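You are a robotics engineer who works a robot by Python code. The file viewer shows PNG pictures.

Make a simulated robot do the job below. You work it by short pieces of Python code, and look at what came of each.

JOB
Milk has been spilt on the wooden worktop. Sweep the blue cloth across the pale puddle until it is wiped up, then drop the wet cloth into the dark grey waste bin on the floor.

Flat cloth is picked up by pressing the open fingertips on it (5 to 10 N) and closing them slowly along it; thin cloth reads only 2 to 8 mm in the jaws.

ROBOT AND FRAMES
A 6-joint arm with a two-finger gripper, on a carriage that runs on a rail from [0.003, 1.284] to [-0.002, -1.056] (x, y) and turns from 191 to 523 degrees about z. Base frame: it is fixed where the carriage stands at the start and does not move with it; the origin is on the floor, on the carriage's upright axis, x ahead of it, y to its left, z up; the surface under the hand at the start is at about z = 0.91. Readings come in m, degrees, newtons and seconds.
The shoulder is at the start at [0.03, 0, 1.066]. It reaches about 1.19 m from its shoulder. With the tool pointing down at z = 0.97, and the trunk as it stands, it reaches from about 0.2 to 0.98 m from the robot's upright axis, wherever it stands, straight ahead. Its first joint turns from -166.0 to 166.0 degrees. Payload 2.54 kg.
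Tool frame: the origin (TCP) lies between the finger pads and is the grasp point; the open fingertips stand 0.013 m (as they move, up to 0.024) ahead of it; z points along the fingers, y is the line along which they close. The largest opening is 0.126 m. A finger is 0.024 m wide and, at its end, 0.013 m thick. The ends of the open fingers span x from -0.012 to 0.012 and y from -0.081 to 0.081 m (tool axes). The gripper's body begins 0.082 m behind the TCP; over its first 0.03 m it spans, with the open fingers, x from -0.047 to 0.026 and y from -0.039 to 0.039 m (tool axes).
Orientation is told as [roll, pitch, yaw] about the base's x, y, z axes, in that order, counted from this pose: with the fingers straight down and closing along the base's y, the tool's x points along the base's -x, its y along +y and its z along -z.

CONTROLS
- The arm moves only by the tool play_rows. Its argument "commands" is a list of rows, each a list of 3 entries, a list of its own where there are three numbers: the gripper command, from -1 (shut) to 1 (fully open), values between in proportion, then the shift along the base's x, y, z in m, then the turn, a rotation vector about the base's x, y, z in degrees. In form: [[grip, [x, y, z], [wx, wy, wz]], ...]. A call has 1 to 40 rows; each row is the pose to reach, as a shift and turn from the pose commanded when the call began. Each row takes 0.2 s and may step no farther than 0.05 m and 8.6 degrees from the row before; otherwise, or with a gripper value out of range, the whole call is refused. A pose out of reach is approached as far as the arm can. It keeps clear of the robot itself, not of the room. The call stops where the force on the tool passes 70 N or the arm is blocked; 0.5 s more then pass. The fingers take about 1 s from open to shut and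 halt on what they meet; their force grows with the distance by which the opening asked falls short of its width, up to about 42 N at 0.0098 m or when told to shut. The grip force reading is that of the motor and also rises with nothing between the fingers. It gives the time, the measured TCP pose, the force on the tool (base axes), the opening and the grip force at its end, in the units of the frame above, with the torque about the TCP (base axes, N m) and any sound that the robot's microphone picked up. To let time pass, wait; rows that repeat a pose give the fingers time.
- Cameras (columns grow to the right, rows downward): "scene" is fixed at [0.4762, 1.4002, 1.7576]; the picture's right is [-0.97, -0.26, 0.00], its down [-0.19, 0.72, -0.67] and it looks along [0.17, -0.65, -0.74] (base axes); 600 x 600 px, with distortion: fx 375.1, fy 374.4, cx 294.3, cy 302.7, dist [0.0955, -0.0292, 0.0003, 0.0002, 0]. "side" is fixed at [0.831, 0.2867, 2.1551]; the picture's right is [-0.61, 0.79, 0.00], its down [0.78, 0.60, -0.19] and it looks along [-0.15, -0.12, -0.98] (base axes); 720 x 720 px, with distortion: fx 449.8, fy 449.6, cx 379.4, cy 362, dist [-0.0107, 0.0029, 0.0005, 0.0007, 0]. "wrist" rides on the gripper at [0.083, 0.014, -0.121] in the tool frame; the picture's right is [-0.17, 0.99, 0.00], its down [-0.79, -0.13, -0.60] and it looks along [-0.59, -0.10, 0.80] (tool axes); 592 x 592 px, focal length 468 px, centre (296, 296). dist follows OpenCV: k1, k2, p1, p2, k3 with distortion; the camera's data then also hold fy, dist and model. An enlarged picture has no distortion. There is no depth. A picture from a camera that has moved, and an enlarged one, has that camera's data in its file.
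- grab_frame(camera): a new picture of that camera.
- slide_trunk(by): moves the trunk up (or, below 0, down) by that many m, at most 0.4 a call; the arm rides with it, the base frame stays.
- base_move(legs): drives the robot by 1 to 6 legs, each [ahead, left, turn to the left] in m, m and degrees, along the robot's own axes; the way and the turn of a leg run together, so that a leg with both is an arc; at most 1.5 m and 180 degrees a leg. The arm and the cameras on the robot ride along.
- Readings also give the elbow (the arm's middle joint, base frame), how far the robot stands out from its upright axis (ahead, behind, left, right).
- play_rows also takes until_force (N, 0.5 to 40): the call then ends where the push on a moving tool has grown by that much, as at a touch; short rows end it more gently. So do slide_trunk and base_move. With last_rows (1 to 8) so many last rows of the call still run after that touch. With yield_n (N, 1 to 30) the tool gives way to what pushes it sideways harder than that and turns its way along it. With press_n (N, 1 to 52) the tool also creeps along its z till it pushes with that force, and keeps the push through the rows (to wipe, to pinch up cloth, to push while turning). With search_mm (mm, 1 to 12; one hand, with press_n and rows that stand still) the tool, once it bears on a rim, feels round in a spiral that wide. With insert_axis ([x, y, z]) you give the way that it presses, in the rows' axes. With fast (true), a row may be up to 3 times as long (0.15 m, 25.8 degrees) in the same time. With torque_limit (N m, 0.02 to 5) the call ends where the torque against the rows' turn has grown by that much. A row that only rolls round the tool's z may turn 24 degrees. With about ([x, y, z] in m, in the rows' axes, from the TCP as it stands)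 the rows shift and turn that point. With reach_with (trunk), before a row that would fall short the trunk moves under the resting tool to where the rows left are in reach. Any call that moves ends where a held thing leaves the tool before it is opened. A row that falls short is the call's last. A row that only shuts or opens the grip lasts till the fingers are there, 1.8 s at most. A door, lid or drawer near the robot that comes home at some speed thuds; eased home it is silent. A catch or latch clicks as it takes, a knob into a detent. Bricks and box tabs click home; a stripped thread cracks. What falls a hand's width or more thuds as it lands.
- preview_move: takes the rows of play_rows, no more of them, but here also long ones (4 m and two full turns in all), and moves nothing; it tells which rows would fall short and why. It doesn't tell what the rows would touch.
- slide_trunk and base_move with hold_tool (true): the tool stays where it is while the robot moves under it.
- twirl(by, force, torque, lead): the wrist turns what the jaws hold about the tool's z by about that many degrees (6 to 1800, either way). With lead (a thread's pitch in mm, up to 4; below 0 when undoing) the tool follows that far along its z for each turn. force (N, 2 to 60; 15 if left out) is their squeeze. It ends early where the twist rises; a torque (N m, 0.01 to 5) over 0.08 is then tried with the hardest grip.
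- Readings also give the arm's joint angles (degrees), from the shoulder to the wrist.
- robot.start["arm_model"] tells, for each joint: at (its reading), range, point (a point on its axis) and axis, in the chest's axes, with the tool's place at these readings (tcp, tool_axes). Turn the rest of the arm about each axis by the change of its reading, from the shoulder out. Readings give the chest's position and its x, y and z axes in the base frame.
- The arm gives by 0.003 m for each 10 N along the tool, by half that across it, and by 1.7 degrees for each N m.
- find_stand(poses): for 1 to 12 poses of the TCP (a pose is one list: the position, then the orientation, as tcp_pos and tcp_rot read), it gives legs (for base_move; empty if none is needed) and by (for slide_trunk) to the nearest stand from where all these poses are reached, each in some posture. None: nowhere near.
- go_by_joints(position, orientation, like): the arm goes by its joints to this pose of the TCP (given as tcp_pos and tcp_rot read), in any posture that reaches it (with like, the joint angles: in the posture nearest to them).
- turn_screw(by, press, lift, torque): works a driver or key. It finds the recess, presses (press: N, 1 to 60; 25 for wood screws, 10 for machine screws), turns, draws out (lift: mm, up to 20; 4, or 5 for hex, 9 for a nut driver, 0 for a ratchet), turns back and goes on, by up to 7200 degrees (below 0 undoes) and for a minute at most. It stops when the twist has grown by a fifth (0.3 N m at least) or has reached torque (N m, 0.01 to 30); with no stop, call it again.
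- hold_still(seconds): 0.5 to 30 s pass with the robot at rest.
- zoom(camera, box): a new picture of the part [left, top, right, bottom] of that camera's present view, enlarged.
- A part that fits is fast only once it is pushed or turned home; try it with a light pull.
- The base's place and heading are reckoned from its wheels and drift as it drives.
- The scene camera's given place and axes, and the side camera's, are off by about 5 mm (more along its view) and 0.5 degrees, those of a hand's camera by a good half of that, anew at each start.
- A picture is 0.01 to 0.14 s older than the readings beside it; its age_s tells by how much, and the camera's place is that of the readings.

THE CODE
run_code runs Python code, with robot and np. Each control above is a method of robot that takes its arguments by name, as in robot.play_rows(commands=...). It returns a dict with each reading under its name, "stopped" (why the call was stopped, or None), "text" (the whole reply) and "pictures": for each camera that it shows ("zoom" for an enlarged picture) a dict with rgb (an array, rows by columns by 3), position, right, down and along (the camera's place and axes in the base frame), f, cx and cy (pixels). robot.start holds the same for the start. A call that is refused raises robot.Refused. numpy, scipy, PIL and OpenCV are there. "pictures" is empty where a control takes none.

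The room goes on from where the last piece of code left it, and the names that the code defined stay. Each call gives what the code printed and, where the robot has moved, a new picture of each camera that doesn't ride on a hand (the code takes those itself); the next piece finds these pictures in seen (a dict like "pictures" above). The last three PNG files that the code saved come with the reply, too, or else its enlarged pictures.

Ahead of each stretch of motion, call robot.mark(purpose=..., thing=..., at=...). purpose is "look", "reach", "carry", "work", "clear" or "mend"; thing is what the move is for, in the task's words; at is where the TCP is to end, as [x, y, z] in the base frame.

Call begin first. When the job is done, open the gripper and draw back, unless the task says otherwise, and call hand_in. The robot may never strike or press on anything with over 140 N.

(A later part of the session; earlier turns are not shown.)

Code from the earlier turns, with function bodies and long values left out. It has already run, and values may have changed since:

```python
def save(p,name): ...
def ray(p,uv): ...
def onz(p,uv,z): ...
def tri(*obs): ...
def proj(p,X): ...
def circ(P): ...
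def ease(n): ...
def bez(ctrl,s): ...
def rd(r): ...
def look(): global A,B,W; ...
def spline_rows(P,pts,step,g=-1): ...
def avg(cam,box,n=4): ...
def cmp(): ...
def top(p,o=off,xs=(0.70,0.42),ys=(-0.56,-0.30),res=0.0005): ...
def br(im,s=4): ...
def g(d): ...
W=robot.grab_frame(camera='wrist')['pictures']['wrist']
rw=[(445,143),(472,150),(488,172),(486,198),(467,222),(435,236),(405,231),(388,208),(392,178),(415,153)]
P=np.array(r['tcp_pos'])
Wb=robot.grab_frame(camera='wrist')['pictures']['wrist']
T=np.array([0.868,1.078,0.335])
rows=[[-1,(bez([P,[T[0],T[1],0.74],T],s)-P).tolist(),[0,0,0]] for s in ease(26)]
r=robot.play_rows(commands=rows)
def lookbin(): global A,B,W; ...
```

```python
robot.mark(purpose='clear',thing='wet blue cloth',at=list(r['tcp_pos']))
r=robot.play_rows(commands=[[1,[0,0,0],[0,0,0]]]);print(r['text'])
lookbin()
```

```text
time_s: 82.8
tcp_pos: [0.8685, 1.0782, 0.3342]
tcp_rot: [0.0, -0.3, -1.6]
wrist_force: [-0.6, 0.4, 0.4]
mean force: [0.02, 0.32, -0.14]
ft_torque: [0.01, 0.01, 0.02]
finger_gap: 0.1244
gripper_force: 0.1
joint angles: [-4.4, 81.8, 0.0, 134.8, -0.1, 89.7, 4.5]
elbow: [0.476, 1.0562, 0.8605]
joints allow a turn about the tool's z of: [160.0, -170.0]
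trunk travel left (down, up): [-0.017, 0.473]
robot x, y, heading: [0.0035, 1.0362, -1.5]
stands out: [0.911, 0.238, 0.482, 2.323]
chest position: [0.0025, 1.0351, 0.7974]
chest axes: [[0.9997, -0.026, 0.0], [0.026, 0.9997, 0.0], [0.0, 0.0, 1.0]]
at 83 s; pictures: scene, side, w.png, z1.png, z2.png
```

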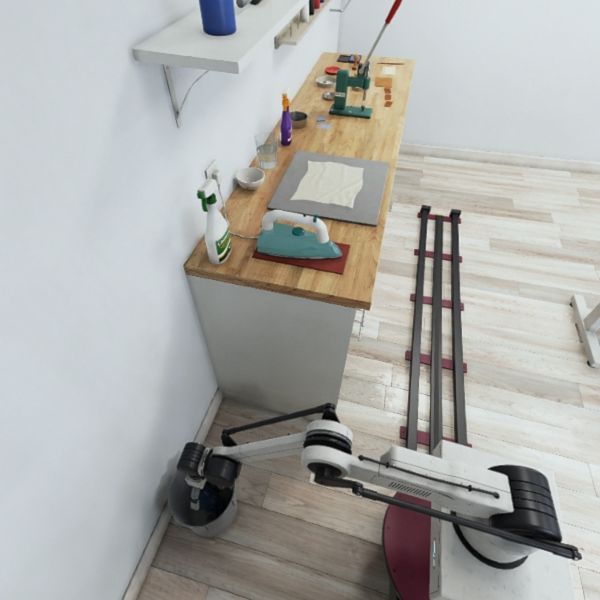

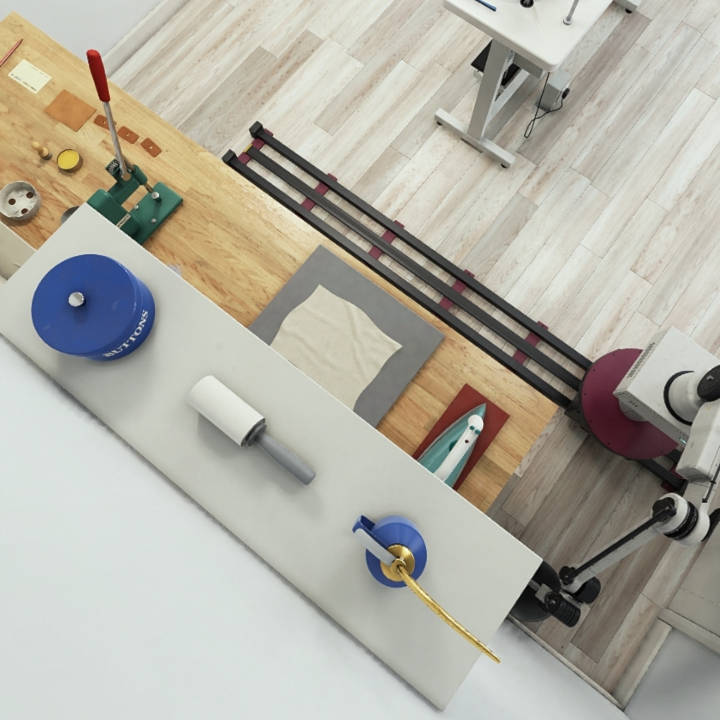

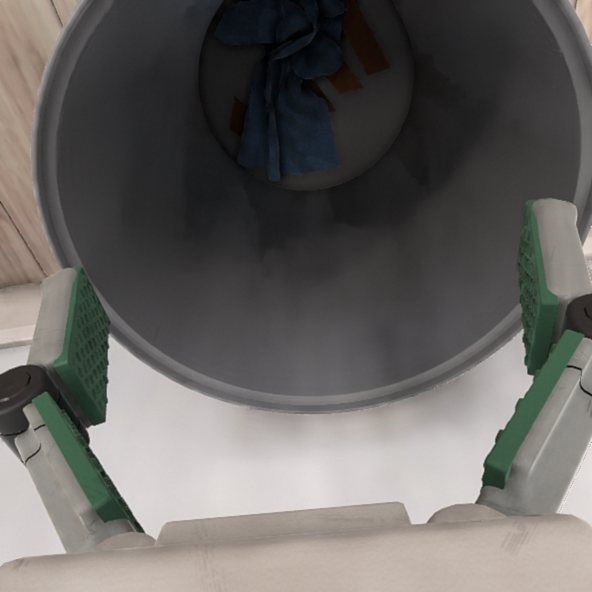

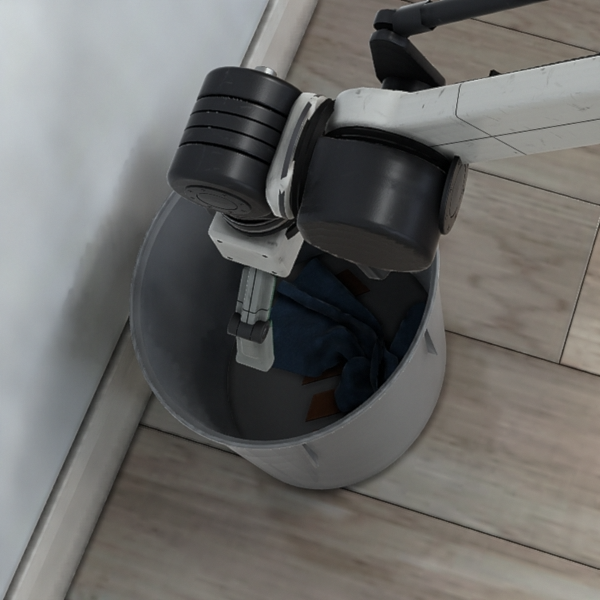

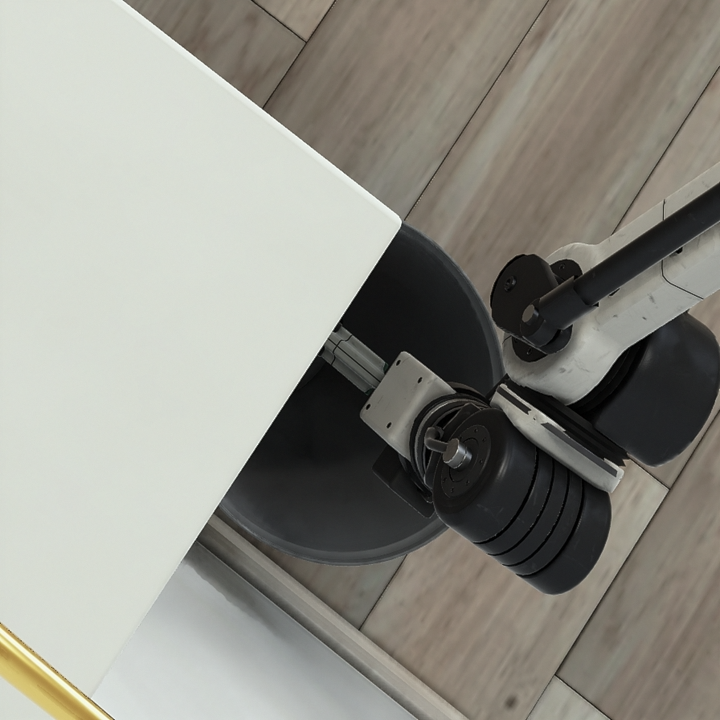

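```python
P=np.array(r['tcp_pos']);T=np.array([0.68,1.07,0.60])
rows=[[1,(bez([P,P+[-0.02,0,0.17],T],s)-P).tolist(),[0,0,0]] for s in ease(12)]
robot.mark(purpose='clear',thing='waste bin',at=T.tolist())
r=robot.play_rows(commands=rows);rd(r)
save(avg('scene',[140,430,270,560],1),'b1.png');save(avg('scene',[260,70,420,230],2),'z1.png');save(avg('side',[150,180,310,340],2),'z2.png')
```

```text
{'stopped': None, 'time_s': 85.7, 'tcp_pos': [0.6805, 1.0684, 0.6009], 'tcp_rot': [0.1, -0.4, -1.6], 'wrist_force': [-0.4, 0.2, 0.0], 'finger_gap': 0.1244, 'gripper_force': 0.0}
at 86 s; pictures: scene, side, b1.png, z1.png, z2.png
```

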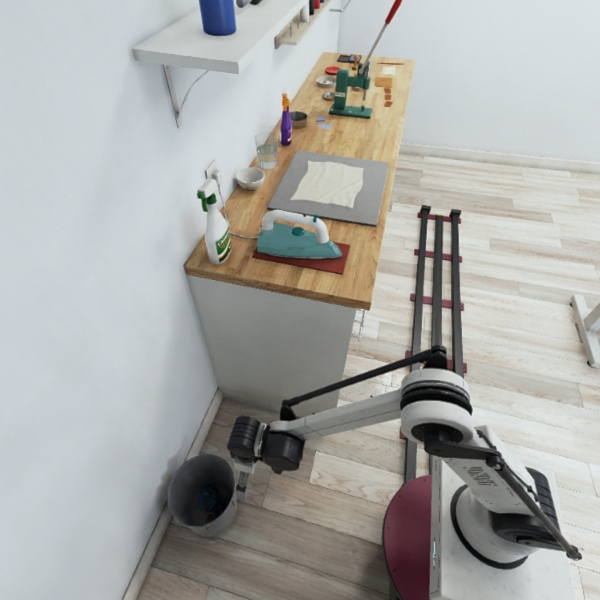

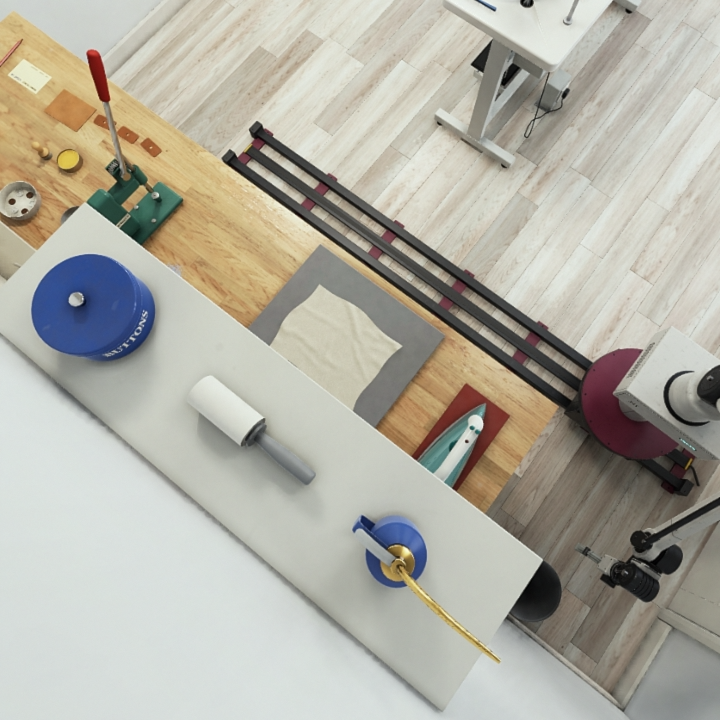

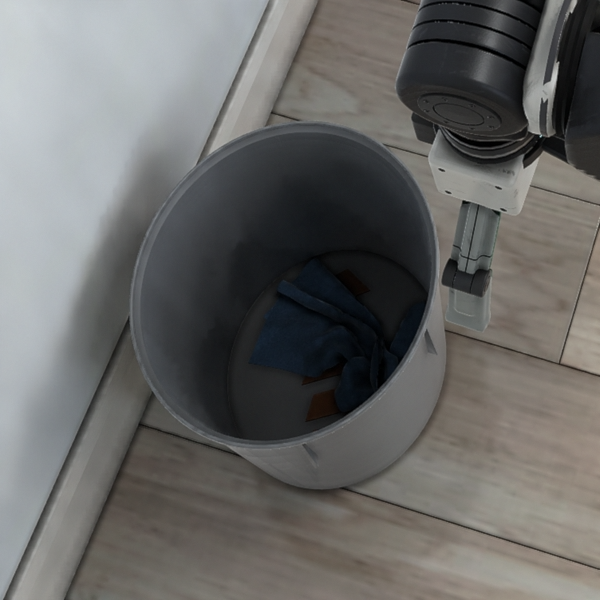

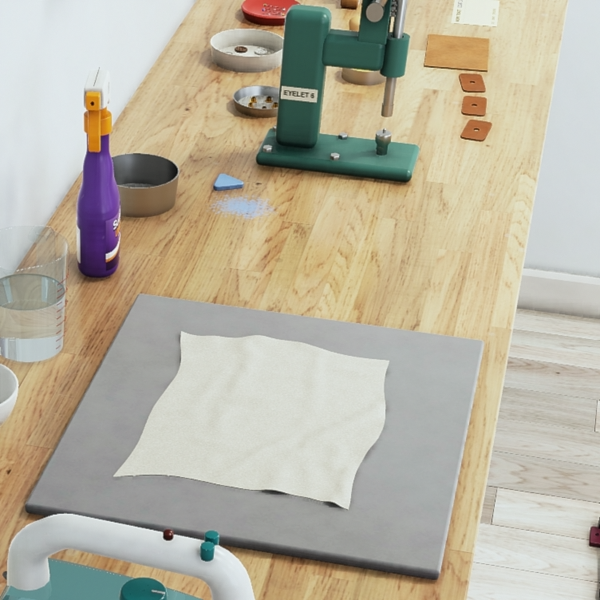

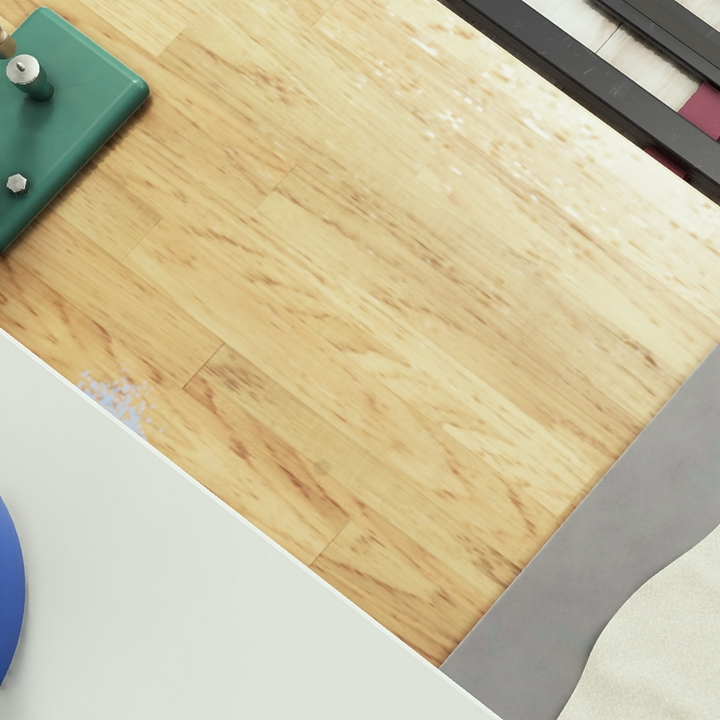

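Request:
hand_in()

```text
Handed in.
```

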